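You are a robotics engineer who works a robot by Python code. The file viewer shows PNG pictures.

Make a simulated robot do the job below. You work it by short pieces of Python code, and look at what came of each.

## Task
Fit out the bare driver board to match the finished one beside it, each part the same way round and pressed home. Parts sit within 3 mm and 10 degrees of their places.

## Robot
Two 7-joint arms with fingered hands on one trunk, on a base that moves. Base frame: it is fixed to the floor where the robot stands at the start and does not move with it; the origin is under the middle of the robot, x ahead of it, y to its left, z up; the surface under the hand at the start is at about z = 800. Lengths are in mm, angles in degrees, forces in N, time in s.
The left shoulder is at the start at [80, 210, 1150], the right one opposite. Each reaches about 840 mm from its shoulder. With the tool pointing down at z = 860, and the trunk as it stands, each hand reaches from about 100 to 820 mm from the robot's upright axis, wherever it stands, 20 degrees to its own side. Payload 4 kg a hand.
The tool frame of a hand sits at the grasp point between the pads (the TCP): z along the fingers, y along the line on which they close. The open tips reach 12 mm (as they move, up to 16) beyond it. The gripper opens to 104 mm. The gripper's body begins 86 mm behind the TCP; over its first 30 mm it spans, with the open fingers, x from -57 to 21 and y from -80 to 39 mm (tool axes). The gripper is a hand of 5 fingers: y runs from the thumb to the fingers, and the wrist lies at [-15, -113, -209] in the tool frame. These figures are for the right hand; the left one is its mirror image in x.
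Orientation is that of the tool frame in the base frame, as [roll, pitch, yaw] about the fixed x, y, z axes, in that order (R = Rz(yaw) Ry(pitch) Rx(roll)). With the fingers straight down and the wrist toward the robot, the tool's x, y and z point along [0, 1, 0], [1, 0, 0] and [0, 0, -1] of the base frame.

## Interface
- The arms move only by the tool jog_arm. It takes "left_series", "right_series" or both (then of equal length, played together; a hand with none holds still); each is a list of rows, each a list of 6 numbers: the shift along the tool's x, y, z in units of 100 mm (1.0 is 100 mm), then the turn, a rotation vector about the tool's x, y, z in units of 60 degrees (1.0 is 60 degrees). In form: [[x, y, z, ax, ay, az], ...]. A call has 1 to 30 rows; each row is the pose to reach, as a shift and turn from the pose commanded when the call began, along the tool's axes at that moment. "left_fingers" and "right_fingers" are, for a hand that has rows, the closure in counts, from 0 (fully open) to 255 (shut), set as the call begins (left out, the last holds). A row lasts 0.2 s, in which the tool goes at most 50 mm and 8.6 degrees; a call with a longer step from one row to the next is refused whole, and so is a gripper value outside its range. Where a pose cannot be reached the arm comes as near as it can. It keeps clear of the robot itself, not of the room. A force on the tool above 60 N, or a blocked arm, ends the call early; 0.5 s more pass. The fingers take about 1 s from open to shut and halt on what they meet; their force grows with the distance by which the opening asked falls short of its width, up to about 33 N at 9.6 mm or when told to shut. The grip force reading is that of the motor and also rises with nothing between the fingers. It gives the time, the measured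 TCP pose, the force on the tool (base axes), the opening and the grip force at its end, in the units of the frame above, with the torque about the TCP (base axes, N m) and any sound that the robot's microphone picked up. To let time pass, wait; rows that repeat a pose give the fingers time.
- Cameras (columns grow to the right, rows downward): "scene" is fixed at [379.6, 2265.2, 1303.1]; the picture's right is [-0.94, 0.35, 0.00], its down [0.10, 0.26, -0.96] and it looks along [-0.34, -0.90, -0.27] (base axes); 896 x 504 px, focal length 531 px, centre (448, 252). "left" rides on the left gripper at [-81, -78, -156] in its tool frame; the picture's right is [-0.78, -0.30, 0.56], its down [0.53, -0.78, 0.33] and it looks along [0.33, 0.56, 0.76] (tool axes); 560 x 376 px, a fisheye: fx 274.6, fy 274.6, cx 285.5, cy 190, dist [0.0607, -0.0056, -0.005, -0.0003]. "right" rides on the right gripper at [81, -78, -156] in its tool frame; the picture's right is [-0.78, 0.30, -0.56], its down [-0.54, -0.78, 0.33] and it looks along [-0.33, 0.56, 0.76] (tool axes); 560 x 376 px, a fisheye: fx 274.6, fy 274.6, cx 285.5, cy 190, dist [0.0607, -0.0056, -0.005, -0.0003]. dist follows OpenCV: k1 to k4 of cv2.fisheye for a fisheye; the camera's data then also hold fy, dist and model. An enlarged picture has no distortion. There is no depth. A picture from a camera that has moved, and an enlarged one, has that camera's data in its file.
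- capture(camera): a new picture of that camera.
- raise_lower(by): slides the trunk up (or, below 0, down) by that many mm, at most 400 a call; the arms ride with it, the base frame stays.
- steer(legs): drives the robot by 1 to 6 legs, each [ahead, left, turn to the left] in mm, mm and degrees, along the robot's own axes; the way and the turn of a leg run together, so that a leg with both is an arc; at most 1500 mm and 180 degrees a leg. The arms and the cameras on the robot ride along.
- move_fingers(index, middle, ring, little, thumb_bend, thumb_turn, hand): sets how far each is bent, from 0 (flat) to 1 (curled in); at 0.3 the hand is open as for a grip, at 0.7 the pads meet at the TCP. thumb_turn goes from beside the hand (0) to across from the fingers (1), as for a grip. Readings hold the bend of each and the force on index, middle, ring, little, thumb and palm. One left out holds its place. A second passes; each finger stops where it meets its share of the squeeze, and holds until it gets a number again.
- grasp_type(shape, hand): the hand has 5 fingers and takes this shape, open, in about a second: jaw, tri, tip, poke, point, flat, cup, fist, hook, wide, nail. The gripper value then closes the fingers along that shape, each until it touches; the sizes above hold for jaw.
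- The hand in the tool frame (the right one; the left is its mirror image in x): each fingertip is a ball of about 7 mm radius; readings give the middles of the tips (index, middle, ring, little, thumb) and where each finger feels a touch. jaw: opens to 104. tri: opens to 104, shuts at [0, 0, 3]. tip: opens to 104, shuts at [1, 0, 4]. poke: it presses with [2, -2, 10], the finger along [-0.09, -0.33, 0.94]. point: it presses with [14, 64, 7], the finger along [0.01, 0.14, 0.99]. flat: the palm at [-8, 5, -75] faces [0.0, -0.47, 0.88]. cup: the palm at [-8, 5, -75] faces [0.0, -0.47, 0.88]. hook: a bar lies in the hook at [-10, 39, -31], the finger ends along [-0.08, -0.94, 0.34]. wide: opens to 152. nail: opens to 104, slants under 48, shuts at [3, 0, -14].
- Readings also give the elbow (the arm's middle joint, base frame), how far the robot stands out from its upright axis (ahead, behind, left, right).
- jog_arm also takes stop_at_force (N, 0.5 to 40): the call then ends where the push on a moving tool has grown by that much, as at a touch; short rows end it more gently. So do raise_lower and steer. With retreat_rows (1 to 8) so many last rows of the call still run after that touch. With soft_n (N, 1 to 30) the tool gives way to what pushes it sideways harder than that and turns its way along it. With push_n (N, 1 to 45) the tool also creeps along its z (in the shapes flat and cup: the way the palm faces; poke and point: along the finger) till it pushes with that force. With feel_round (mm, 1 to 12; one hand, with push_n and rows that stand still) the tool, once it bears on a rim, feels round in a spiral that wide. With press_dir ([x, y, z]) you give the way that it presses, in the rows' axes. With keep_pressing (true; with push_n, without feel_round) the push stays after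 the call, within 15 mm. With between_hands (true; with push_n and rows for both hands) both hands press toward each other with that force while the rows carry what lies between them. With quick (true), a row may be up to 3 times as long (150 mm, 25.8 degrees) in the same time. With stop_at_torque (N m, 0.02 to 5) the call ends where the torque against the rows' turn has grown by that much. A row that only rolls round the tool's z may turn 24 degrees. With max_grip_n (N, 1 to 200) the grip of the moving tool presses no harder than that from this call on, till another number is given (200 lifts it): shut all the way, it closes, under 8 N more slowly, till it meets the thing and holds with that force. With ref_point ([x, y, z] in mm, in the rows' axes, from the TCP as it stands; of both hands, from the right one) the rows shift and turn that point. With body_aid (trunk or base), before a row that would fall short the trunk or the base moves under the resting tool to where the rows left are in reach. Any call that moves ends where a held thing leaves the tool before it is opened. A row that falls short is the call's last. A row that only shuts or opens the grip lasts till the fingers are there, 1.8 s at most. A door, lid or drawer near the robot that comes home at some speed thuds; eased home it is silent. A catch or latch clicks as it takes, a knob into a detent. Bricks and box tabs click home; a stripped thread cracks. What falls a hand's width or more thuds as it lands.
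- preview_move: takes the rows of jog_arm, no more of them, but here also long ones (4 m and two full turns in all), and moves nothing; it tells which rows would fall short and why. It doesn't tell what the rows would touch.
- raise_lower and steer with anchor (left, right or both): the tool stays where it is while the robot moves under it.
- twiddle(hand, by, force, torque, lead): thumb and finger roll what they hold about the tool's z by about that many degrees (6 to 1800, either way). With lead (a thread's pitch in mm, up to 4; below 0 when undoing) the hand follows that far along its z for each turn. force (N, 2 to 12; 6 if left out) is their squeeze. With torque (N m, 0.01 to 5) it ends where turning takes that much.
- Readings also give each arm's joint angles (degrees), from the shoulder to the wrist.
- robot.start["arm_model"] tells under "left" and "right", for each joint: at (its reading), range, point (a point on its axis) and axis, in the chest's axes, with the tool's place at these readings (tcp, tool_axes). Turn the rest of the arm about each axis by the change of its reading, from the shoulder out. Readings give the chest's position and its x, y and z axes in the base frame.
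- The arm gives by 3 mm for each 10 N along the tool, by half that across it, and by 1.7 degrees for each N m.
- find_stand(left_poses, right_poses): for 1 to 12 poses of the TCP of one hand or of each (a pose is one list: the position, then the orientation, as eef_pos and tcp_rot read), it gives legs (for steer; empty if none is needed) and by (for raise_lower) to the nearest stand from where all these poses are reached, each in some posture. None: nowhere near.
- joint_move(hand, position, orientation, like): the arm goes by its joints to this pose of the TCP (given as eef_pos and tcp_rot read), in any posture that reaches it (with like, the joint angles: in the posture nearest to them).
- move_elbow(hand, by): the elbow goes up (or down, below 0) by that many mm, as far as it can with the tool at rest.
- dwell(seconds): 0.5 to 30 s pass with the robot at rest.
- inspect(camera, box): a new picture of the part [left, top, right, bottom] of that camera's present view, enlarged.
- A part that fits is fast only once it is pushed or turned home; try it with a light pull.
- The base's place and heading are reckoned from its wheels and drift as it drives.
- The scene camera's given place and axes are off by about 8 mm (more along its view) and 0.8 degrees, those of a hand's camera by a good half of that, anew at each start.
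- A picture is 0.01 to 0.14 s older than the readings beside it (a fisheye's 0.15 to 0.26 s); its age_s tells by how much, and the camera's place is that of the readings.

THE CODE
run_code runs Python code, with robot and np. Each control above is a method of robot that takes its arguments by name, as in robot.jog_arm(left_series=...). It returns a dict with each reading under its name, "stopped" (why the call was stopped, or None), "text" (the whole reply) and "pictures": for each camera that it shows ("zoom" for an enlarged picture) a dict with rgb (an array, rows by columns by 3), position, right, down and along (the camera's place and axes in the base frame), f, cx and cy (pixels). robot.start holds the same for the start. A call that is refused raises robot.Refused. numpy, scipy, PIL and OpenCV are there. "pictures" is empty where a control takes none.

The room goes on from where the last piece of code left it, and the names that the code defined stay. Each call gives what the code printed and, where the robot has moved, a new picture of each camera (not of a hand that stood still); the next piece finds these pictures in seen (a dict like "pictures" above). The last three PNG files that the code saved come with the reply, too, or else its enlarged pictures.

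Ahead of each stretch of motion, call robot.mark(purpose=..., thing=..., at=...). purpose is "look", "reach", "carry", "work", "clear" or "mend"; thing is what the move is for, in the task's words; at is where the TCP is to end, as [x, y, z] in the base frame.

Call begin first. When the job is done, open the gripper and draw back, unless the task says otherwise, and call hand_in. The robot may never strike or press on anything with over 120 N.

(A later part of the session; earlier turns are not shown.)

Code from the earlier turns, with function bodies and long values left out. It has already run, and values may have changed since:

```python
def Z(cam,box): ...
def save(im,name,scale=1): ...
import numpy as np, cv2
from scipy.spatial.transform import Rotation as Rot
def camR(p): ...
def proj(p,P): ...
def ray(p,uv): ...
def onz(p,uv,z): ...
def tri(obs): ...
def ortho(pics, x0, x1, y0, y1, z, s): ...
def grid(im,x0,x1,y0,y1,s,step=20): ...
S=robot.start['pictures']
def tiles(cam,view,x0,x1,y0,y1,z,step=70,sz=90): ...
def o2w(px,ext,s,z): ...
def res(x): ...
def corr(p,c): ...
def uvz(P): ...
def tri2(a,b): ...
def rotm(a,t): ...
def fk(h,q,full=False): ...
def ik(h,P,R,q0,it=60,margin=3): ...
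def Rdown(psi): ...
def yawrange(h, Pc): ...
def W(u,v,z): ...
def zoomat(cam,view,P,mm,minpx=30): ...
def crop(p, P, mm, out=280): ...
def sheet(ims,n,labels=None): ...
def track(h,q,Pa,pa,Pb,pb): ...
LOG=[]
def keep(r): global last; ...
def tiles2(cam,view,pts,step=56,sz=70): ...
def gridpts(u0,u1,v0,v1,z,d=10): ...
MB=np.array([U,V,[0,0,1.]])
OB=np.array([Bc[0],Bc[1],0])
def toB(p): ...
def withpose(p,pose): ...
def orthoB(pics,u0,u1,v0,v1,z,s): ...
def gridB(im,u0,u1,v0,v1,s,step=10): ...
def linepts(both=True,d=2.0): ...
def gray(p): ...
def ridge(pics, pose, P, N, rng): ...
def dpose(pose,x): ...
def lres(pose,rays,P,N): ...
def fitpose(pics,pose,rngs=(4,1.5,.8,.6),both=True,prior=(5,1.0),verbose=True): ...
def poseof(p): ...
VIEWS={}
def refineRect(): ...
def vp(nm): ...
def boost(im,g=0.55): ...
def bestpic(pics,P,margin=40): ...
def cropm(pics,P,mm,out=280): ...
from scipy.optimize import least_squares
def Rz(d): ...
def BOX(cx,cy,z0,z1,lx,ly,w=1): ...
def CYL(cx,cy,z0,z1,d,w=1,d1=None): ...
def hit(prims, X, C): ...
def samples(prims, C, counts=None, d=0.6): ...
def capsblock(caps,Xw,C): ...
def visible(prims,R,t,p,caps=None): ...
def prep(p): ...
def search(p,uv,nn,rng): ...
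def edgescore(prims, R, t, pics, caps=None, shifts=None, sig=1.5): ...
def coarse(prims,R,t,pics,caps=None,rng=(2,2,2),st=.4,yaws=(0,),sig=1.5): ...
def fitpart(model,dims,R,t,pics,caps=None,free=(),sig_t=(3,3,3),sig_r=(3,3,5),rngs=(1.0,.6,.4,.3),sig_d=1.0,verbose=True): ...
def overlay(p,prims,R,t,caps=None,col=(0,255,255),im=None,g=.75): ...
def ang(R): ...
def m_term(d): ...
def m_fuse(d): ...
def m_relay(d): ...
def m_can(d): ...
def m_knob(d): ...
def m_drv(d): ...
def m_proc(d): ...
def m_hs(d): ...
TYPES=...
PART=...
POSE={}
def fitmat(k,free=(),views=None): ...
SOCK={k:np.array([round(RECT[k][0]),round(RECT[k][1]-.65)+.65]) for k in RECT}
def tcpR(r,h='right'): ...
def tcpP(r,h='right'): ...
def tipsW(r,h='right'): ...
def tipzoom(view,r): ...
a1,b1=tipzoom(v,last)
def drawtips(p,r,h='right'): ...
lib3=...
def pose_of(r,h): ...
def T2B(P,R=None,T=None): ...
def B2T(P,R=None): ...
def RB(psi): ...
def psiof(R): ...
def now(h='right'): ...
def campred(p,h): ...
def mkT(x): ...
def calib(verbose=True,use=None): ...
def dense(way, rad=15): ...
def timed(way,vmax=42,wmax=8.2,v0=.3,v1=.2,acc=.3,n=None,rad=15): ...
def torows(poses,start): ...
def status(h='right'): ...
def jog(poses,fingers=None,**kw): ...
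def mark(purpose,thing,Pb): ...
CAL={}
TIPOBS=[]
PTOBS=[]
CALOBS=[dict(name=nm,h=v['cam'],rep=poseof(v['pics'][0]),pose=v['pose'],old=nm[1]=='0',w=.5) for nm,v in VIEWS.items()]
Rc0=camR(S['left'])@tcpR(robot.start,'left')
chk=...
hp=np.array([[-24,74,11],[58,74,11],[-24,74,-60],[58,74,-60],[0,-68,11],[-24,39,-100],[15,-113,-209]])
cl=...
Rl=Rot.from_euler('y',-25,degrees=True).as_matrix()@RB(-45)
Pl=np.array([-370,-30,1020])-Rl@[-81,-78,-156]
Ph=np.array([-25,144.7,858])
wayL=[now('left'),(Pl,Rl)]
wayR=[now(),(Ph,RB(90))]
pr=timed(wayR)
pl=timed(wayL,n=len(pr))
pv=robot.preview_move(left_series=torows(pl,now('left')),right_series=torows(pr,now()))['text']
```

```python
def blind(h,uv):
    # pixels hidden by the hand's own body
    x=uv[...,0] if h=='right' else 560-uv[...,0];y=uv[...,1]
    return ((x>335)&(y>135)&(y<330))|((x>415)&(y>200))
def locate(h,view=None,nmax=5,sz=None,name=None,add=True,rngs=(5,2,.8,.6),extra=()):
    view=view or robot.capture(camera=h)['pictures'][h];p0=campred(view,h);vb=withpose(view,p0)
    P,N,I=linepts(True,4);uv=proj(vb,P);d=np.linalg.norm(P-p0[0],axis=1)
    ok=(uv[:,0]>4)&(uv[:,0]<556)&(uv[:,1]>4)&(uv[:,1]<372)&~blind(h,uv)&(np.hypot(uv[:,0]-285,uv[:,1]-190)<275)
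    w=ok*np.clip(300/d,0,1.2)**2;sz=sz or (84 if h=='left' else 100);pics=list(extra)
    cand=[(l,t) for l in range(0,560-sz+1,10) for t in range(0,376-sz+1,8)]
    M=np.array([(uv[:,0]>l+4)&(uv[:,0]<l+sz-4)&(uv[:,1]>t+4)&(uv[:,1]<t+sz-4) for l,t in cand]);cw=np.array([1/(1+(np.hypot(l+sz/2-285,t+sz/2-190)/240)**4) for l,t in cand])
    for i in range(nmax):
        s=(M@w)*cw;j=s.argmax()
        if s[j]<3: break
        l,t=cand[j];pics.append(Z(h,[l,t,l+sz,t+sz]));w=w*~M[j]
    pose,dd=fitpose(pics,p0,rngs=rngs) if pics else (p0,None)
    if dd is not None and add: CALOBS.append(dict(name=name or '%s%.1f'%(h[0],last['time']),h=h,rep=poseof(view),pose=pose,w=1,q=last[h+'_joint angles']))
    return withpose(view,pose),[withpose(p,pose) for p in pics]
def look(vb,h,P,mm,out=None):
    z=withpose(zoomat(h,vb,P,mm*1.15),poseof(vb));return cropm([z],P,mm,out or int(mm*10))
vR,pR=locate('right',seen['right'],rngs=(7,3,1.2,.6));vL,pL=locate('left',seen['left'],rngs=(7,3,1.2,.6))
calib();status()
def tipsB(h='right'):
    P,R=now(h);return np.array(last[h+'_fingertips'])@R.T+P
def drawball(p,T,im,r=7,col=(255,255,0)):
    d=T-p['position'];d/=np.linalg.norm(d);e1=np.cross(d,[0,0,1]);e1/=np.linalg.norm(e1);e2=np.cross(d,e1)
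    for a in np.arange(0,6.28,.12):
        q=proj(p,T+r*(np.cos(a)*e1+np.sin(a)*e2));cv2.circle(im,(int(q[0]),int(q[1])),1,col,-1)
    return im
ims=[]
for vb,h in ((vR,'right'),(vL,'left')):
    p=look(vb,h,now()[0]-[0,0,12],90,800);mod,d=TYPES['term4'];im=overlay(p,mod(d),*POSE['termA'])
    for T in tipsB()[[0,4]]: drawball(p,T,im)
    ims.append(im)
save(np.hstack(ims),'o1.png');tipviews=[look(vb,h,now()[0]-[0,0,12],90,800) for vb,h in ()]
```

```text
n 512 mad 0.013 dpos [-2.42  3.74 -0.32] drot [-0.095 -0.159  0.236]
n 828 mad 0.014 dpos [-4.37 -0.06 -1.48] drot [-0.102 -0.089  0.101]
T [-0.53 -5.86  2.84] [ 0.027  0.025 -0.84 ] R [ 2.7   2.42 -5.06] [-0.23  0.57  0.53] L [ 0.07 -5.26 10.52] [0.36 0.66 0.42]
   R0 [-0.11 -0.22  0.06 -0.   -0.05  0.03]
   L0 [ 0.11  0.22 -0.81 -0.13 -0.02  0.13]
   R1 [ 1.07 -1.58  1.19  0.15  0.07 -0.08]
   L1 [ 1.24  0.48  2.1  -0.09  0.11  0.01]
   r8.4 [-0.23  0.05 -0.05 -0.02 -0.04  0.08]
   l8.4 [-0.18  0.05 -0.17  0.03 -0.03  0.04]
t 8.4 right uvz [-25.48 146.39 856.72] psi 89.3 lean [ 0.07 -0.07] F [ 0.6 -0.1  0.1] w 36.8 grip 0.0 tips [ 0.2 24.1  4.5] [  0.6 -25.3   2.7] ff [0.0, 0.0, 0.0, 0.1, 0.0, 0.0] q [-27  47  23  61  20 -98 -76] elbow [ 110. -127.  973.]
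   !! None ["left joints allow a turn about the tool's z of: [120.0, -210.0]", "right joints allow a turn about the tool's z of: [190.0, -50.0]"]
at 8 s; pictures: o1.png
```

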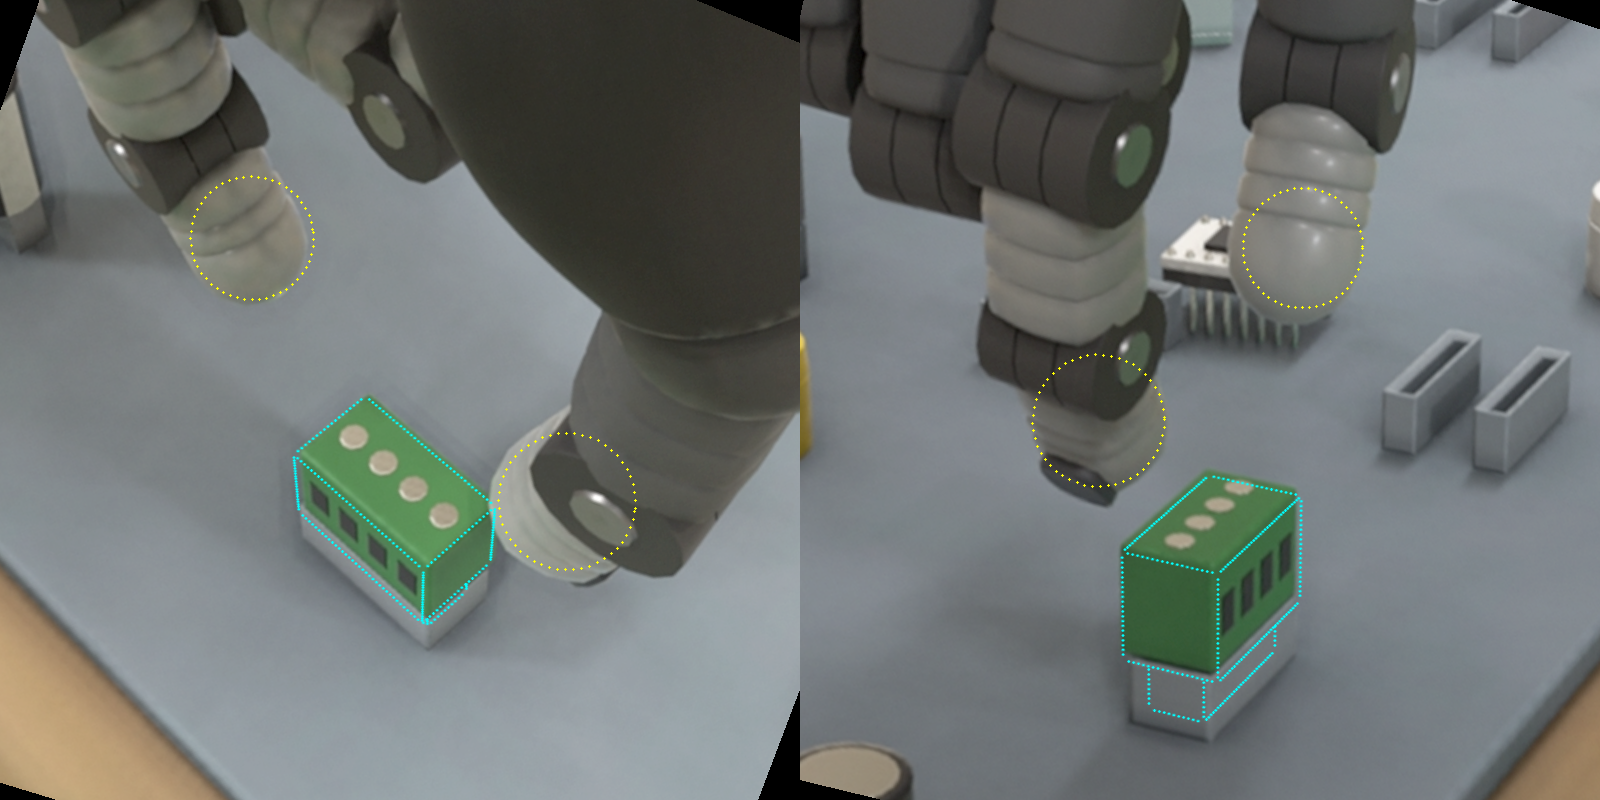

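```python
def vcam(vb,P,mm,out):
    a=np.asarray(P,float)-vb['position'];d=np.linalg.norm(a);a/=d;r=np.cross(a,[0,0,1.]);r/=np.linalg.norm(r)
    return dict(position=vb['position'],right=r,down=np.cross(a,r),along=a,f=out*d/mm,cx=out/2,cy=out/2)
c0=now()[0]-[0,0,12];qa=vcam(vR,c0,90,800);qb=vcam(vL,c0,90,800)
for i,(a,b) in {0:((249,240),(293,426)),4:((571,503),(499,252))}.items():
    P,e=tri([(qa,np.array(a)),(qb,np.array(b))]);print(i,P.round(2),tipsB()[i].round(2),e)
    c=camR(vR)@(P-vR['position'])
    TIP3=globals().get('TIP3',[]);TIP3.append(dict(rep=poseof(seen['right']) if 'right' in seen else CALOBS[-2]['rep'],P=tipsW(last)[i],c=c))
src=open('lib3.py').read().replace("        for o in PTOBS:","        for o in TIP3:\n            dp,dr=C['right'];P0,Rc=o['rep'];r.append((Rot.from_rotvec(dr).as_matrix()@(Rc@(o['P']-P0)-dp)-o['c'])/.4)\n        for o in PTOBS:")
src=src.replace("def now(h='right'): return T2B(*pose_of(last,h))","""def now0(h='right'): return T2B(*pose_of(last,h))
def now(h='right'):
    P,R=now0(h)
    return (P+OFF[0],OFF[1]@R) if h=='right' else (P,R)
def fix(vb,rep):
    # local correction of the right hand's pose from its camera's measured pose
    Pp,Rp=campred(rep,'right');P,R=now0();Pm,Rm=poseof(vb);D=Rm.T@Rp
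    OFF[0]=Pm+D@(P-Pp)-P;OFF[1]=D;print('offset',OFF[0].round(2),np.degrees(Rot.from_matrix(D).as_rotvec()).round(2))""")
src=src.replace("'stands','chest'))]","'stands','chest','left joints','right joints'))]")
open('lib3.py','w').write(src);exec(src);OFF=[np.zeros(3),np.eye(3)]
calib()
def see(name=None,left=False,rngs=(4,1.5,.7,.6)):
    global vR,vL,repR
    repR=robot.capture(camera='right')['pictures']['right'];n=len(CALOBS);vR,_=locate('right',repR,name=name,rngs=rngs,nmax=4)
    if len(CALOBS)>n: fix(vR,repR)
    if left: vL,_=locate('left',add=False,nmax=3,rngs=rngs)
see();CALOBS.pop();status()
tgt=np.array([-25.05,144.7,827.5]);Rg=RB(90)
mark('reach','green terminal for the elbow terminal socket',tgt)
r=jog(timed([now(),(tgt,Rg)],vmax=14),stop_at_force=None) if False else jog(timed([now(),(tgt,Rg)],vmax=14))
```

```text
0 [-50.16 146.6  851.62] [-49.58 146.46 852.19] [0.27, 0.27]
4 [-1.0000e-02  1.4603e+02  8.5337e+02] [-1.9000e-01  1.4549e+02  8.5405e+02] [0.03, 0.03]
T [-0.4  -5.64  2.34] [ 0.026  0.03  -0.767] R [ 2.76  2.   -5.53] [-0.18  0.55  0.48] L [-0.39 -5.44 10.29] [0.33 0.62 0.37]
   R0 [ 0.01 -0.29  0.05  0.   -0.06  0.06]
   L0 [-0.01  0.29 -0.78 -0.11 -0.01  0.15]
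   R1 [ 1.25 -1.91  1.17  0.15  0.06 -0.09]
   L1 [ 1.15  0.45  2.12 -0.07  0.12  0.  ]
   r8.4 [-0.27  0.09 -0.09 -0.02 -0.04  0.08]
   l8.4 [-0.15  0.03 -0.15  0.02 -0.03  0.03]
n 409 mad 0.016 dpos [-0.21  0.24  0.01] drot [-0.016 -0.032  0.075]
offset [-0.23  0.09 -0.05] [-0.02 -0.03  0.07]
t 8.4 right uvz [-25.71 146.67 856.17] psi 89.5 lean [ 0.1  -0.09] F [ 0.6 -0.1  0.1] w 36.8 grip 0.0 tips [ 0.2 24.1  4.5] [  0.6 -25.3   2.7] ff [0.0, 0.0, 0.0, 0.1, 0.0, 0.0] q [-27  47  23  61  20 -98 -76] elbow [ 110. -127.  973.]
t 9.6 right uvz [-25.78 144.25 828.27] psi 90.0 lean [-0.2  -0.19] F [ 0.2 -0.5 -0.5] w 36.8 grip 0.0 tips [ 0.2 24.1  4.5] [  0.6 -25.3   2.7] ff [0.1, 0.1, 0.0, 0.1, 0.0, 0.1] q [-27  45  23  58  21 -94 -79] elbow [ 115. -134.  965.]
at 10 s; pictures: scene, right, 217_zoom.png, 218_zoom.png, 219_zoom.png
```

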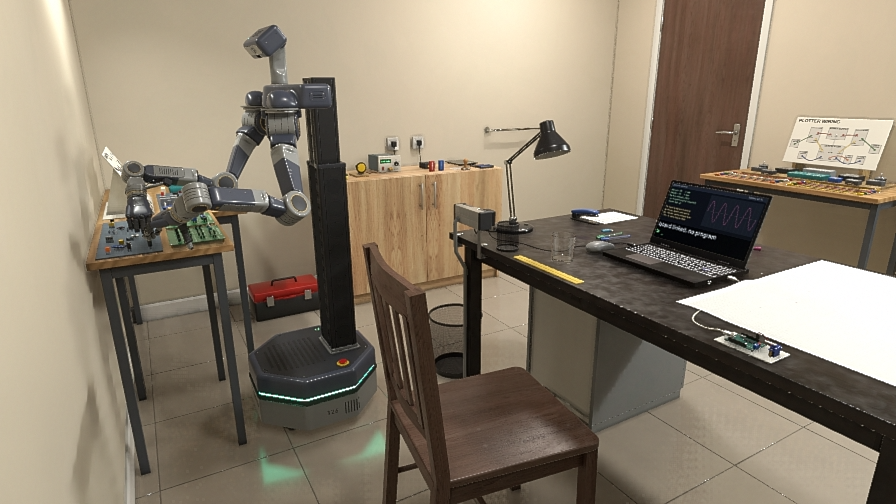

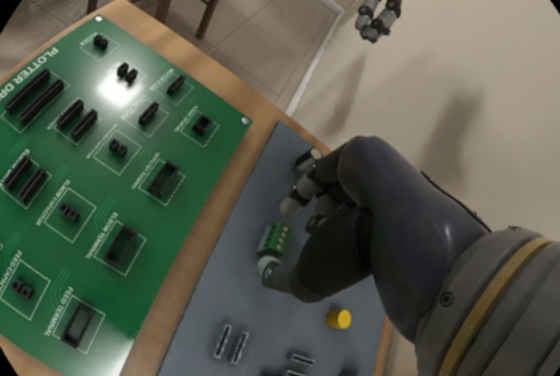

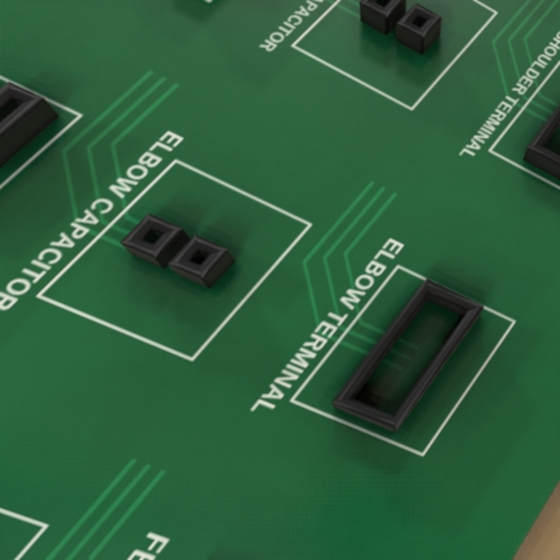

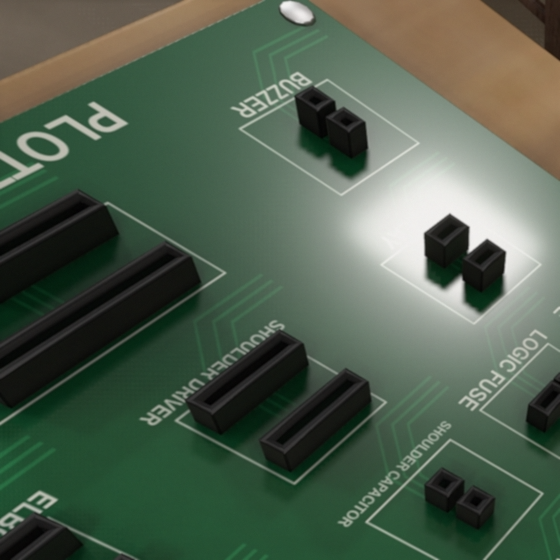

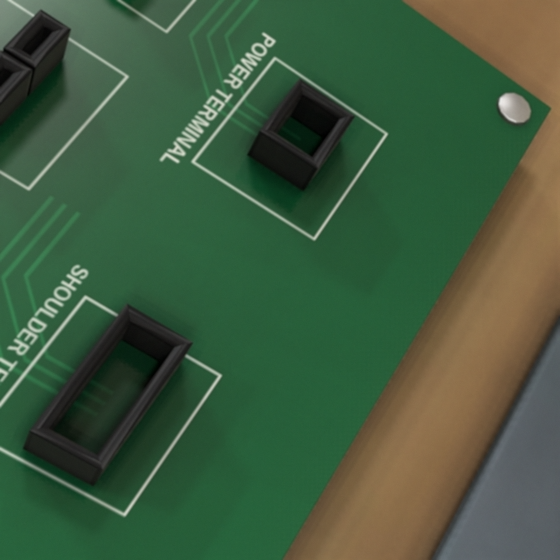

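```python
see();status()
mark('reach','green terminal for the elbow terminal socket',now()[0])
r=keep(robot.jog_arm(right_series=[[0]*6],right_fingers=255,max_grip_n=20));print(r['text']);status()
see(left=True)
def fingercaps():
    P,R=now();T=tipsB();c=[]
    for i,d,r0 in ((0,np.array([.05,.55,-.83]),7.3),(4,np.array([0,-.42,-.9]),8.7)):
        for s in np.arange(0,50,4): c.append((T[i]+R@d*s,r0+min(s,20)*.14))
    return c
def measure(k,R0,t0,mm=None,views=('right','left'),rng=(2,2,2),yaws=(0,),sig_r=(4,4,4),free=(),pw=None,show=True,fn='o1.png',rngs=(1.0,.6,.4,.3),caps=None):
    global MP
    ty=PART[k][0];mod,d=TYPES[ty];d=dict(d)
    if pw is not None and 'pw' in d: d['pw']=pw
    mm=mm or (64 if ty=='proc' else 50);c=t0+R0@[0,0,d['h']/2-5];caps=fingercaps() if caps is None else caps
    MP=[look({'right':vR,'left':vL}[h],h,c,mm,int(mm*10)) for h in views]
    return refit(k,R0,t0,rng,yaws,sig_r,free,pw,show,fn,rngs,caps)
def refit(k,R0,t0,rng=(2,2,2),yaws=(0,),sig_r=(4,4,4),free=(),pw=None,show=True,fn='o1.png',rngs=(1.0,.6,.4,.3),caps=None):
    ty=PART[k][0];mod,d=TYPES[ty];d=dict(d);caps=fingercaps() if caps is None else caps
    if pw is not None and 'pw' in d: d['pw']=pw
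    R,t_=coarse(mod(d),R0,t0,MP,caps,rng=rng,yaws=yaws) if max(rng)>0 else (R0,t0)
    R,t_,d2=fitpart(mod,d,R,t_,MP,caps,free=free,sig_r=sig_r,rngs=rngs)
    print(k,'at',t_.round(2),'yaw,lean',ang(R).round(2),'vs guess',(t_-t0).round(2))
    if show:
        ims=[]
        for p in MP:
            im=overlay(p,mod(d2),R,t_,caps)
            ims.append(cv2.resize(im,(560,560),interpolation=cv2.INTER_LINEAR))
        save(np.hstack(ims),fn)
    return R,t_
Rp,tp=measure('termA',*POSE['termA'])
```

```text
n 409 mad 0.013 dpos [-0.14  0.1   1.11] drot [ 0.017 -0.016 -0.119]
offset [0.08 0.32 1.11] [ 0.02 -0.02 -0.12]
t 9.6 right uvz [-25.47 144.48 829.43] psi 89.8 lean [-0.21 -0.16] F [ 0.2 -0.5 -0.5] w 36.8 grip 0.0 tips [ 0.2 24.1  4.5] [  0.6 -25.3   2.7] ff [0.1, 0.1, 0.0, 0.1, 0.0, 0.1] q [-27  45  23  58  21 -94 -79] elbow [ 115. -134.  965.]
time: 11.3
left_eef_pos: [641.3, 522.0, 874.7]
left_tcp_rot: [161.8, 17.7, 52.6]
left_force: [-0.5, -0.9, -1.5]
left_mean force: [0.09, 0.07, -0.23]
left_wrist_torque: [0.0, -0.01, -0.04]
left_gripper_width: 104.0
left_gripper_force: 0.1
left_shape: jaw
left_bend: [0.3, 0.3, 0.3, 0.3, 0.3, 0.97]
left_finger forces: [0.0, 0.1, 0.0, 0.1, 0.1, 0.0]
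left_fingertips: [[-6.0, 57.6, 3.4], [11.4, 59.4, 4.1], [28.5, 59.3, -0.1], [42.7, 56.6, -18.6], [0.2, -59.2, 2.1]]
left_joint angles: [73.3, 39.1, -52.4, 77.4, 86.4, -88.3, -53.6]
left_elbow: [285.3, 535.1, 948.4]
right_eef_pos: [751.4, 256.6, 826.1]
right_tcp_rot: [179.8, -0.2, -169.4]
right_force: [0.0, 0.3, -0.7]
right_mean force: [-0.04, 0.0, 0.07]
right_wrist_torque: [0.01, 0.03, -0.02]
right_gripper_width: 18.7
right_gripper_force: 19.6
right_shape: tip
right_bend: [0.64, 0.96, 0.98, 0.99, 0.62, 1.0]
right_finger forces: [17.4, 0.0, 0.1, 0.0, 17.5, 0.0]
right_fingertips: [[0.0, 14.2, 2.9], [-8.7, -1.7, -51.9], [-23.8, -6.5, -59.7], [-35.8, -8.3, -66.0], [-0.2, -17.4, 2.9]]
right_touch: [[0.2, 10.5, 3.3], -, -, -, [0.0, -12.7, 2.1]]
right_joint angles: [-26.8, 44.9, 22.7, 58.3, 21.0, -94.4, -78.7]
right_elbow: [504.3, 67.0, 962.3]
right joints allow a turn about the tool's z of: [190.0, -50.0]
trunk travel left (down, up): [-564.0, 276.0]
robot x, y, heading: [237.0, 132.8, 9.5]
stands out: [591.0, 270.0, 542.0, 295.0]
chest position: [239.1, 136.3, 1188.3]
chest axes: [[0.9857, 0.1684, -0.0025], [-0.1684, 0.9857, -0.0013], [0.0023, 0.0017, 1.0]]
t 11.3 right uvz [-25.59 144.4  829.63] psi 89.8 lean [-0.21 -0.16] F [-0.3  0.1 -0.7] w 18.7 grip 19.6 tips [ 0.  14.2  2.9] [ -0.2 -17.4   2.9] ff [17.4, 0.0, 0.1, 0.0, 17.5, 0.0] q [-27  45  23  58  21 -94 -79] elbow [ 115. -134.  965.]
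n 411 mad 0.015 dpos [ 0.07  0.31 -0.55] drot [-0.014  0.045 -0.141]
offset [ 0.13  0.47 -0.5 ] [-0.01  0.05 -0.14]
n 807 mad 0.011 dpos [ 0.35 -0.73  0.62] drot [ 0.027 -0.019  0.067]
  fit n [118, 97] mad [0.04, 0.04] {}
termA at [-25.7  145.4  816.45] yaw,lean [-179.95   -0.47   -0.45] vs guess [-0.61  0.49  0.9 ]
at 11 s; pictures: scene, right, o1.png
```

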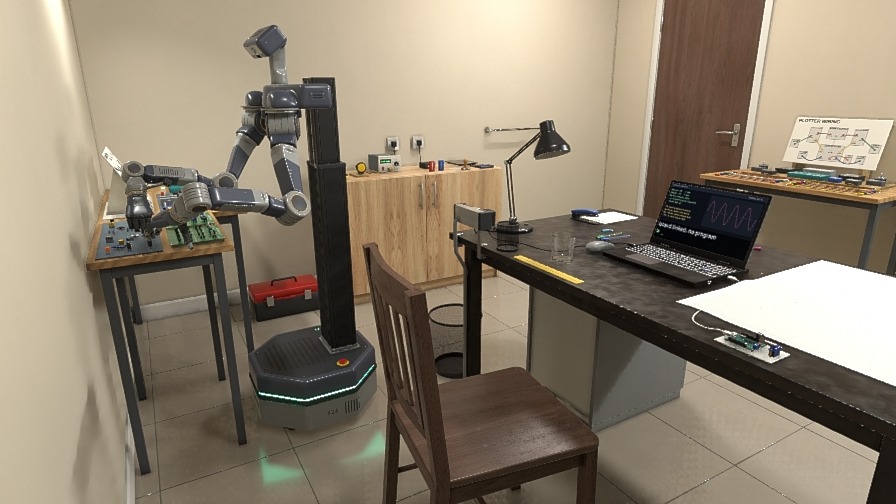

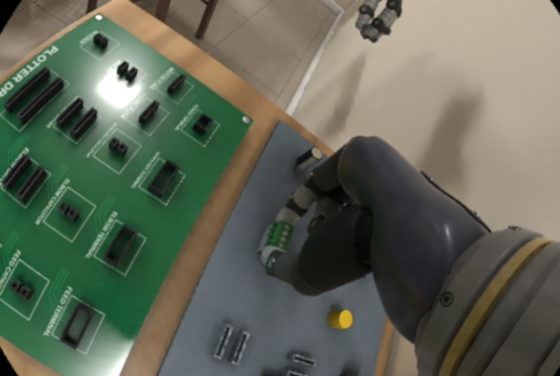

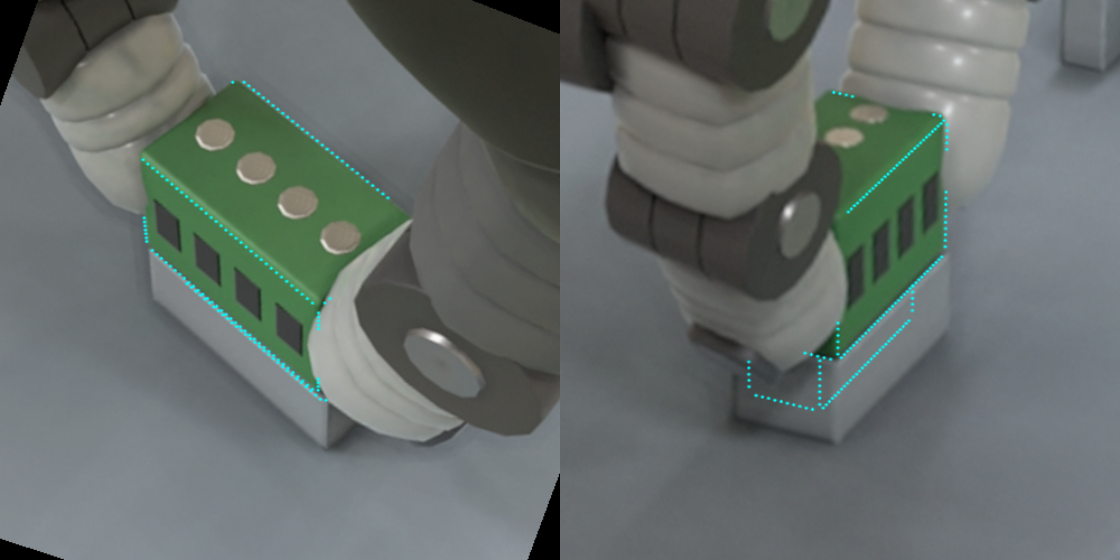

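```python
for o in CALOBS[-3:]: print(o['name'],o['rep'][0],o['pose'][0].round(2))
r=robot.capture(camera='right');print(r.keys(),r['text'],r['pictures']['right']['age_s'],r['pictures']['right']['position'])
see();print(CALOBS[-1]['rep'][0],CALOBS[-1]['pose'][0].round(2));CALOBS.pop()
print(tcpP(last)+tcpR(last)@[81,-78,-156], tcpP(LOG[-2])+tcpR(LOG[-2])@[81,-78,-156])
save(np.zeros((8,8,3),np.uint8),'o1.png')
```

```text
l8.4 [ 519.2  562.6 1016.8] [-361.08  -19.83 1016.59]
r9.6 [687.1 165.  982.6] [ 56.19  65.31 991.12]
r11.3 [687.  165.  982.7] [ 56.37  65.41 989.57]
dict_keys(['stopped', 'text', 'taken', 'pictures']) taken 0.188 [687.  165.  982.7]
n 410 mad 0.015 dpos [ 0.07  0.31 -0.55] drot [-0.014  0.045 -0.141]
offset [ 0.13  0.47 -0.5 ] [-0.01  0.05 -0.14]
[687.  165.  982.7] [ 56.37  65.41 989.57]
[686.76532064 164.59628576 982.10857281] [686.86532064 164.49628576 981.90857281]
at 11 s; pictures: o1.png
```

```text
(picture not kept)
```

```python
CALOBS[:]=[o for o in CALOBS if o['name']!='r9.6']
ZS=822.2
def held(Rp,tp):
    P,R=now();return (R.T@Rp,R.T@(tp-P))
def partnow():
    P,R=now();return R@HELD[0],P+R@HELD[1]
def handfor(Rpart,tpart):
    R=Rpart@HELD[0].T;return tpart-R@HELD[1],R
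def carryway(Pend,Rend,dpsi,lift=14,zc=None):
    P,R=now();zc=zc or max(P[2]+lift+12,Pend[2]+10)
    base=Rz(dpsi)@R;fixr=Rot.from_matrix(Rend@base.T).as_rotvec()
    Rat=lambda s:Rot.from_rotvec(fixr*s).as_matrix()@Rz(dpsi*s)@R
    A=P+[0,0,lift];d=Pend-A
    B=A+d*.25;B[2]=zc;C=A+d*.8;C[2]=zc
    return [(P,R),(A,R,3),(B,Rat(.27),40),(C,Rat(.8),40),(Pend,Rend)]
def run(poses,fingers=None,**kw):
    while len(poses)>30:
        n=len(poses)//2;r=jog(poses[:n],fingers,**kw);poses=poses[n:];fingers=None
        if r['stopped']: return r
    return jog(poses,fingers,**kw)
def preview(poses):
    t=robot.preview_move(right_series=torows(poses[-30:] if len(poses)>30 else poses,now()))['text'].split('\n')
    ok=t[0].startswith('every row')
    if not ok: print('PREVIEW',t)
    return ok
HELD=held(Rp,tp);print(HELD[1].round(2))
Pe,Re=handfor(np.eye(3),np.r_[SOCK['termE'],ZS+12]);print(Pe,psiof(Re))
ps=timed(carryway(Pe,Re,-180),wmax=8.5,v0=.3,acc=.35);ps+=[ps[-1]]*2;print(len(ps),[p[0].round(0).tolist() for p in ps[:5]])
if preview(ps):
    mark('carry','green terminal to the elbow terminal socket',Pe);r=run(ps)
    see(left=True);Rp,tp=measure('termA',*partnow())
```

```text
[-0.89  0.11 11.57]
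[ 31.73822453  55.41108932 845.78088441] -90.28179527459848
26 [[-25.0, 144.0, 841.0], [-24.0, 142.0, 844.0], [-22.0, 138.0, 846.0], [-19.0, 134.0, 848.0], [-16.0, 130.0, 850.0]]
t 16.7 right uvz [ 32.54  54.82 845.95] psi -90.1 lean [1.03 0.71] F [ 0.8  0.5 -0.7] w 18.3 grip 19.8 tips [ 1.3 14.   2.7] [ -0.2 -17.4   2.9] ff [17.3, 0.0, 0.0, 0.1, 17.4, 0.0] q [ -68   48   50   69  -74 -111  100] elbow [   8. -240.  980.]
n 570 mad 0.012 dpos [-0.78 -0.11 -1.42] drot [-0.024 -0.099 -0.103]
offset [-0.64 -0.33 -1.24] [-0.02 -0.1  -0.1 ]
n 797 mad 0.012 dpos [ 0.29 -0.77  0.55] drot [ 0.033 -0.013  0.062]
  fit n [136, 10] mad [0.05, 0.08] {}
termA at [ 30.95  55.3  834.48] yaw,lean [-1.69  3.06 -0.55] vs guess [-1.17  2.04  0.84]
at 17 s; pictures: scene, right, o1.png
```

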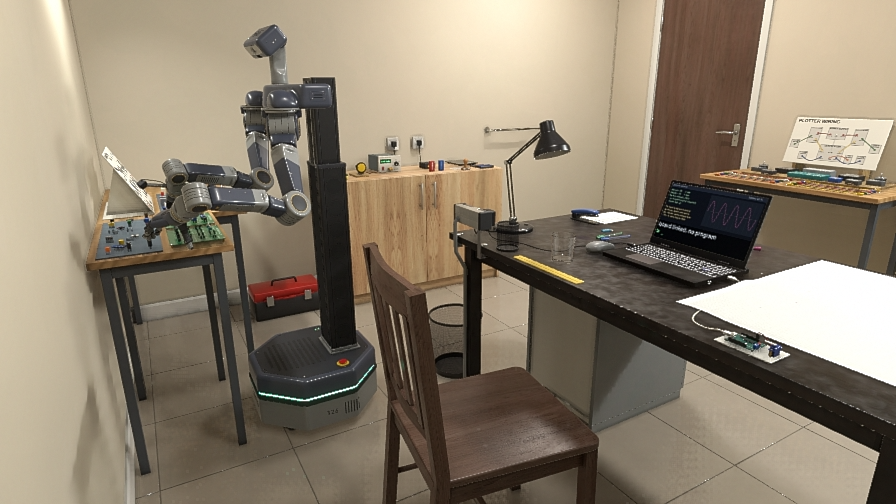

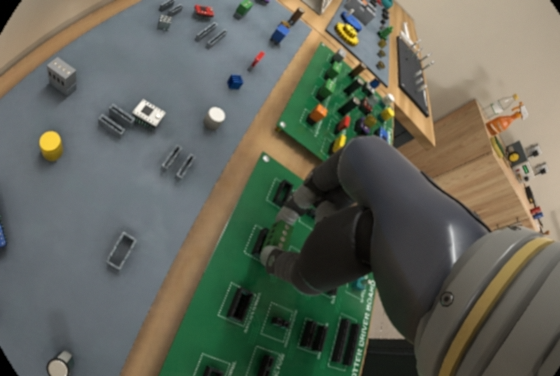

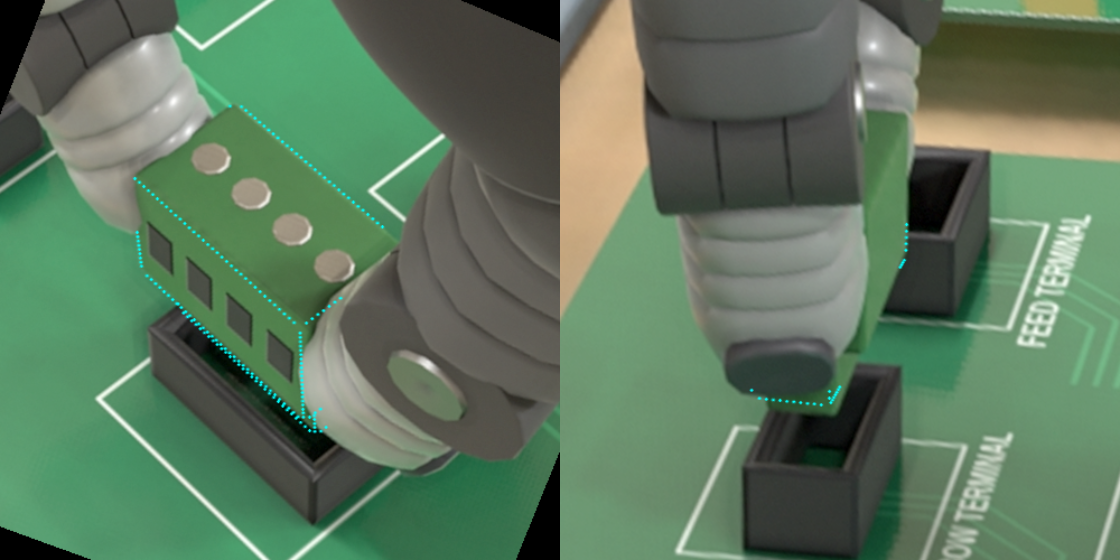

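```python
def m_term(d):
    n=d['n'];return [BOX(0,0,0,d['h'],d['lx'],d['ly']),BOX(0,0,-d['pl'],0,d['px'],d['py'],d['pw'])]+[CYL((i-(n-1)/2)*d['sp'],d['sy'],d['h']-.3,d['h']+d['sh'],d['sd'],1.5) for i in range(n)]
for ty,n in (('term4',4),('term2',2)):
    TYPES[ty][0]=m_term;TYPES[ty][1].update(n=n,sp=5.08,sy=0,sh=.3,sd=3.2,pl=7)
d2,im=fitmat('termA',('h','lx','ly','sp','sy','sh','sd'))
d3,im=fitmat('termF',('h','lx','ly','sp','sy','sh','sd'))
for ty in ('term4','term2'): TYPES[ty][1].update({k:(d2[k]+d3[k])/2 for k in ('sp','sh','sd')});TYPES[ty][1].update(h=13.8)
def fingercaps():
    P,R=now();T=tipsB();c=[]
    for i,d,r0 in ((0,np.array([.05,.55,-.83]),6.9),(4,np.array([0,-.42,-.9]),8.2)):
        for s in np.arange(0,50,4): c.append((T[i]+R@d*s,r0+min(s,16)*.1))
    return c
Rp,tp=refit('termA',*partnow(),pw=1,free=('py',),sig_r=(4,4,4))
print(partnow()[1].round(2),ang(partnow()[0]).round(2))
```

```text
fit n [280, 286, 280, 290] mad [0.08, 0.07, 0.07, 0.12] {'h': np.float64(13.21), 'lx': np.float64(21.98), 'ly': np.float64(11.71), 'sp': np.float64(5.09), 'sy': np.float64(0.04), 'sh': np.float64(0.44), 'sd': np.float64(3.27)}
termA [-25.04 144.62 816.55] [180.   0.   0.]
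  fit n [237, 227, 279, 239] mad [0.07, 0.08, 0.07, 0.11] {'h': np.float64(13.71), 'lx': np.float64(22.22), 'ly': np.float64(11.84), 'sp': np.float64(5.07), 'sy': np.float64(0.02), 'sh': np.float64(0.09), 'sd': np.float64(2.96)}
termF [ 54.95 264.56 816.05] [90.1 -0.   0. ]
  fit n [252, 79] mad [0.09, 0.06] {'py': np.float64(6.32)}
termA at [ 31.63  54.99 833.95] yaw,lean [ 0.26 -0.71 -0.49] vs guess [-0.49  1.72  0.31]
[ 32.12  53.27 833.64] [ 0.18 -0.42 -0.06]
at 17 s; pictures: o1.png
```

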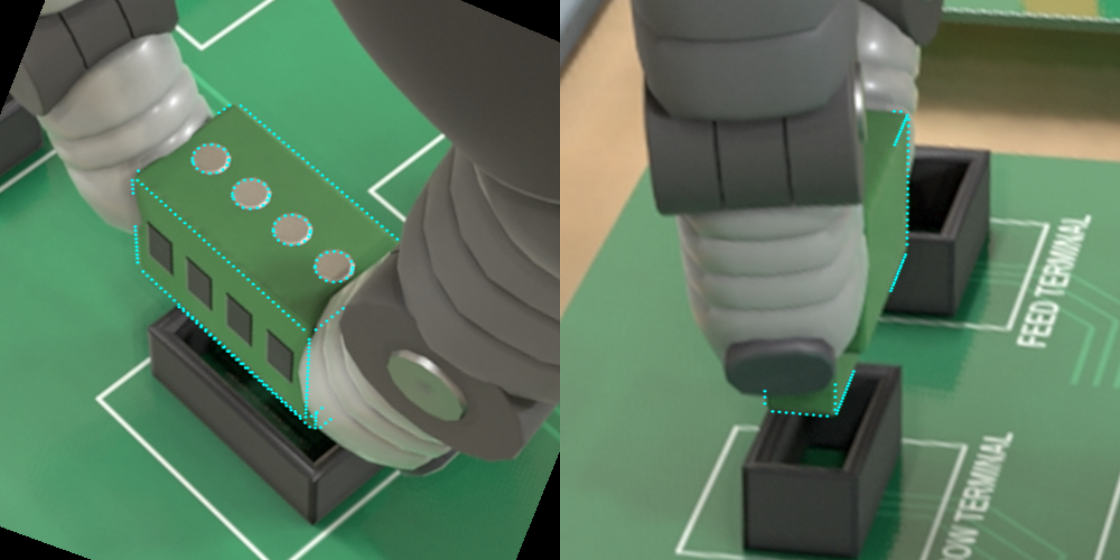

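```python
for ty in ('term4','term2'): TYPES[ty][1].update(py=6.2,px=18 if ty=='term4' else 8)
HELD=held(Rp,tp)
Pe,Re=handfor(np.eye(3),np.r_[SOCK['termE'],tp[2]]);print((Pe-now()[0]).round(2))
mark('work','press the green terminal into the elbow terminal socket',Pe-[0,0,tp[2]-ZS])
r=jog([(Pe,Re)]*9,push_n=15);print(r['text'].split('right_eef')[1])
see(left=True);Rp,tp=measure('termA',*partnow(),rng=(2,2,3))
```

```text
[ 0.5  -0.25  0.01]
t 18.7 right uvz [ 32.9   55.74 835.12] psi -90.3 lean [0.27 0.6 ] F [-0.7  0.8 15.3] w 18.4 grip 20.1 tips [-0.2 13.7  2.9] [ -0.3 -15.8   3. ] ff [20.0, 0.1, 0.1, 0.0, 20.4, 0.0] q [ -68   47   51   68  -72 -110  101] elbow [  10. -241.  976.]
_pos: [675.9, 182.1, 834.0]
right_tcp_rot: [179.8, -0.6, 10.5]
right_force: [0.7, 0.9, 15.3]
right_mean force: [0.43, 0.28, 11.39]
right_wrist_torque: [0.0, 0.02, -0.02]
right_gripper_width: 18.4
right_gripper_force: 20.1
right_shape: tip
right_bend: [0.65, 1.0, 1.0, 1.0, 0.62, 1.0]
right_finger forces: [20.0, 0.1, 0.1, 0.0, 20.4, 0.0]
right_fingertips: [[-0.2, 13.7, 2.9], [-8.5, -2.4, -59.1], [-24.9, -5.0, -65.6], [-37.6, -7.2, -71.0], [-0.3, -15.8, 3.0]]
right_touch: [[0.4, 11.5, 3.2], -, -, -, [-0.2, -12.4, 1.9]]
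right_joint angles: [-68.0, 46.9, 50.8, 67.9, -72.3, -109.5, 100.8]
right_elbow: [380.0, 150.6, 973.6]
right joints allow a turn about the tool's z of: [80.0, -200.0]
trunk travel left (down, up): [-564.0, 276.0]
robot x, y, heading: [237.0, 132.9, 9.5]
stands out: [545.0, 270.0, 542.0, 297.0]
chest position: [236.0, 137.7, 1189.7]
chest axes: [[0.9857, 0.1684, -0.0008], [-0.1684, 0.9857, -0.0018], [0.0005, 0.0019, 1.0]]
n 571 mad 0.013 dpos [-3.36  0.79  0.34] drot [-0.131 -0.086  0.015]
offset [-3.1   0.44  0.64] [-0.13 -0.09  0.01]
n 751 mad 0.016 dpos [ 0.3  -0.19 -0.19] drot [0.144 0.028 0.12 ]
  fit n [164, 53] mad [0.07, 0.03] {}
termA at [ 32.17  55.9  825.48] yaw,lean [-0.05 -0.42  3.7 ] vs guess [ 2.04 -1.55 -0.25]
at 19 s; pictures: scene, right, o1.png
```

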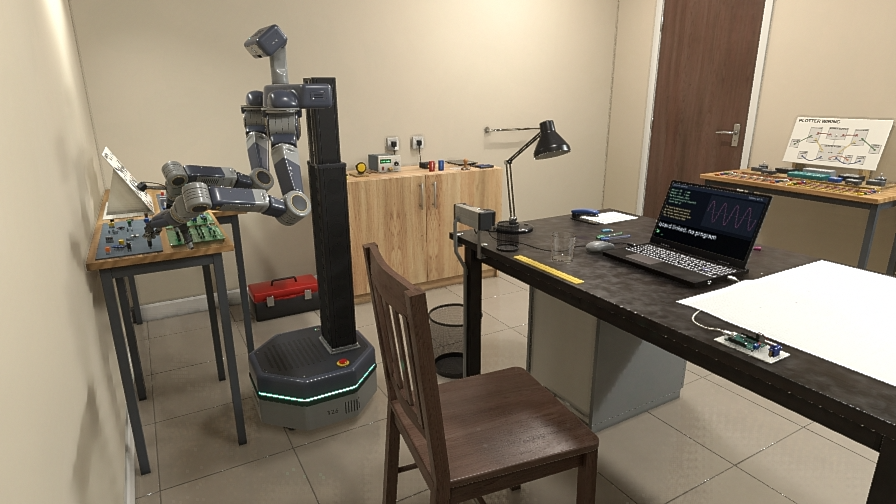

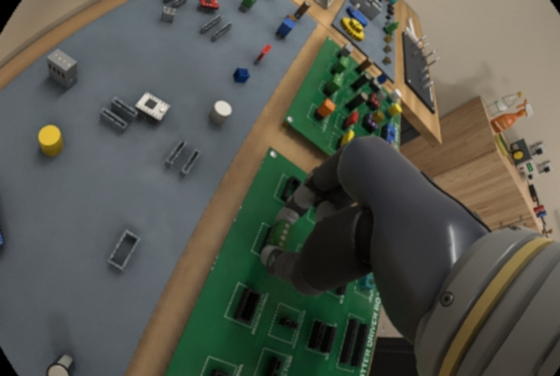

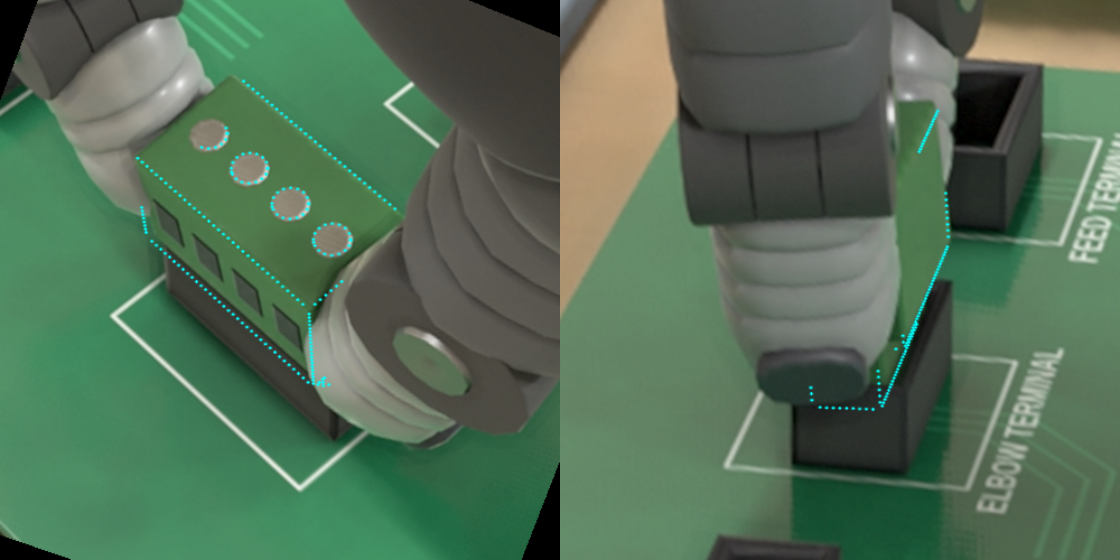

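```python
print(CALOBS[-1]['rep'][0],tcpP(last)+tcpR(last)@[81,-78,-156]);CALOBS.pop()
r=keep(robot.dwell(seconds=0.5));status();print(last['right_mean force'] if 'right_mean force' in last else '',last['chest position'])
see(left=True);status();Rp,tp=measure('termA',Rp,tp,rng=(1.2,1.2,2))
```

```text
[739.4 272.6 990.1] [739.62233102 273.79192872 990.5664547 ]
t 19.2 right uvz [ 30.43  56.42 837.  ] psi -90.2 lean [0.26 0.49] F [-0.3  1.6 15.4] w 18.4 grip 20.2 tips [ 1.2 14.3  3.7] [ -0.3 -15.8   3. ] ff [19.9, 0.0, 0.0, 0.1, 20.3, 0.1] q [ -68   47   51   68  -72 -110  101] elbow [  10. -241.  976.]
[0.67, 0.53, 14.78] [236.0, 137.7, 1189.7]
n 565 mad 0.012 dpos [-3.4   0.66  0.05] drot [-0.072 -0.098  0.007]
offset [-3.12  0.47  0.29] [-0.07 -0.1   0.01]
n 751 mad 0.016 dpos [ 0.37 -0.26 -0.08] drot [0.159 0.035 0.109]
t 19.2 right uvz [ 30.41  56.44 836.64] psi -90.2 lean [0.27 0.55] F [-0.3  1.6 15.4] w 18.4 grip 20.2 tips [ 1.2 14.3  3.7] [ -0.3 -15.8   3. ] ff [19.9, 0.0, 0.0, 0.1, 20.3, 0.1] q [ -68   47   51   68  -72 -110  101] elbow [  10. -241.  976.]
  fit n [185, 68] mad [0.05, 0.02] {}
termA at [ 31.61  55.46 825.92] yaw,lean [0.12 0.34 7.71] vs guess [-0.56 -0.44  0.44]
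at 19 s; pictures: scene, o1.png
```

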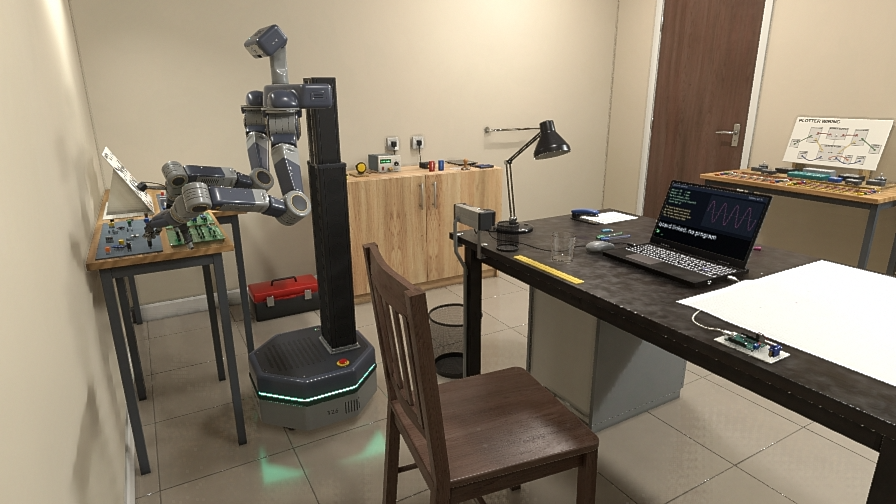

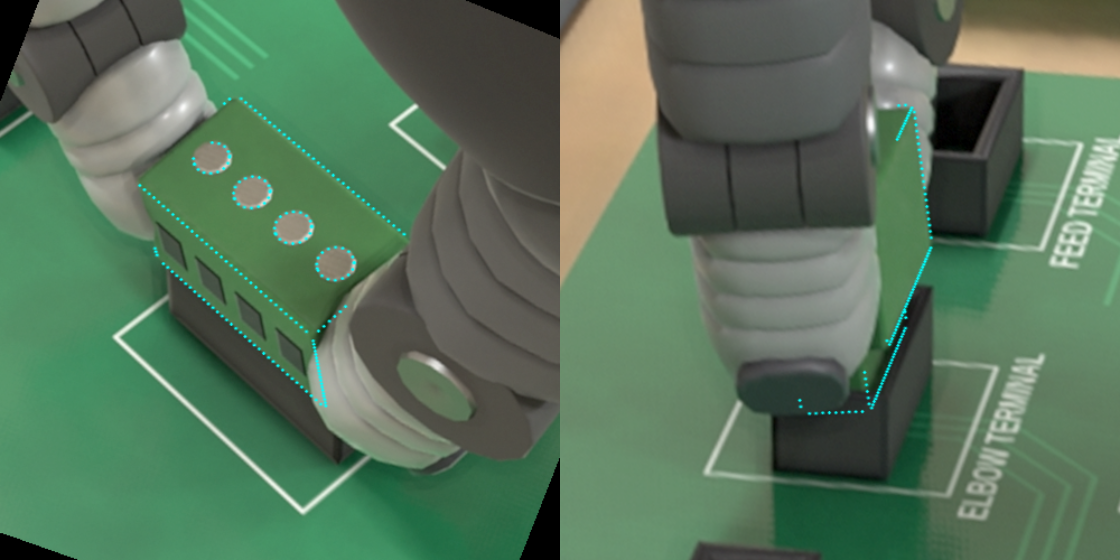

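```python
CALOBS.pop()
P,R=now();d=np.array([0.6,-2.0,0])
mark('work','press the green terminal into the elbow terminal socket',P+d-[0,0,3.5])
r=jog([(P+d*.5,R)]+[(P+d,R)]*5,push_n=15);print(last['right_mean force'])
def see2(**k):
    n=len(CALOBS);see(**k);del CALOBS[n:]
see2(left=True);status();Rp,tp=measure('termA',np.eye(3),np.r_[SOCK['termE'],824],rng=(1.2,1.2,3),yaws=[(0,0,0),(-4,0,0),(4,0,0)])
```

```text
t 20.7 right uvz [ 29.45  54.08 835.24] psi -90.1 lean [0.17 0.55] F [-1.3  1.2 11.3] w 18.4 grip 19.7 tips [ 1.2 14.3  3.7] [  1.4 -16.7   2.3] ff [19.2, 0.0, 0.0, 0.0, 20.5, 0.0] q [ -68   46   51   68  -72 -110  101] elbow [  11. -242.  974.]
   !! None ['heard: snap']
[1.37, 0.89, 12.69]
n 570 mad 0.013 dpos [-2.17  0.53 -0.16] drot [ 0.055 -0.082 -0.088]
offset [-2.06  0.56 -0.12] [ 0.06 -0.08 -0.09]
n 761 mad 0.016 dpos [ 0.58 -0.31 -0.07] drot [0.157 0.046 0.109]
t 20.7 right uvz [ 30.51  54.17 834.84] psi -90.2 lean [0.15 0.68] F [-1.3  1.2 11.3] w 18.4 grip 19.7 tips [ 1.2 14.3  3.7] [  1.4 -16.7   2.3] ff [19.2, 0.0, 0.0, 0.0, 20.5, 0.0] q [ -68   46   51   68  -72 -110  101] elbow [  11. -242.  974.]
   !! None ['heard: snap']
  fit n [198, 83] mad [0.1, 0.04] {}
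termA at [ 31.63  54.78 823.83] yaw,lean [0.52 0.52 1.26] vs guess [-0.37  0.13 -0.17]
at 21 s; pictures: scene, o1.png
```

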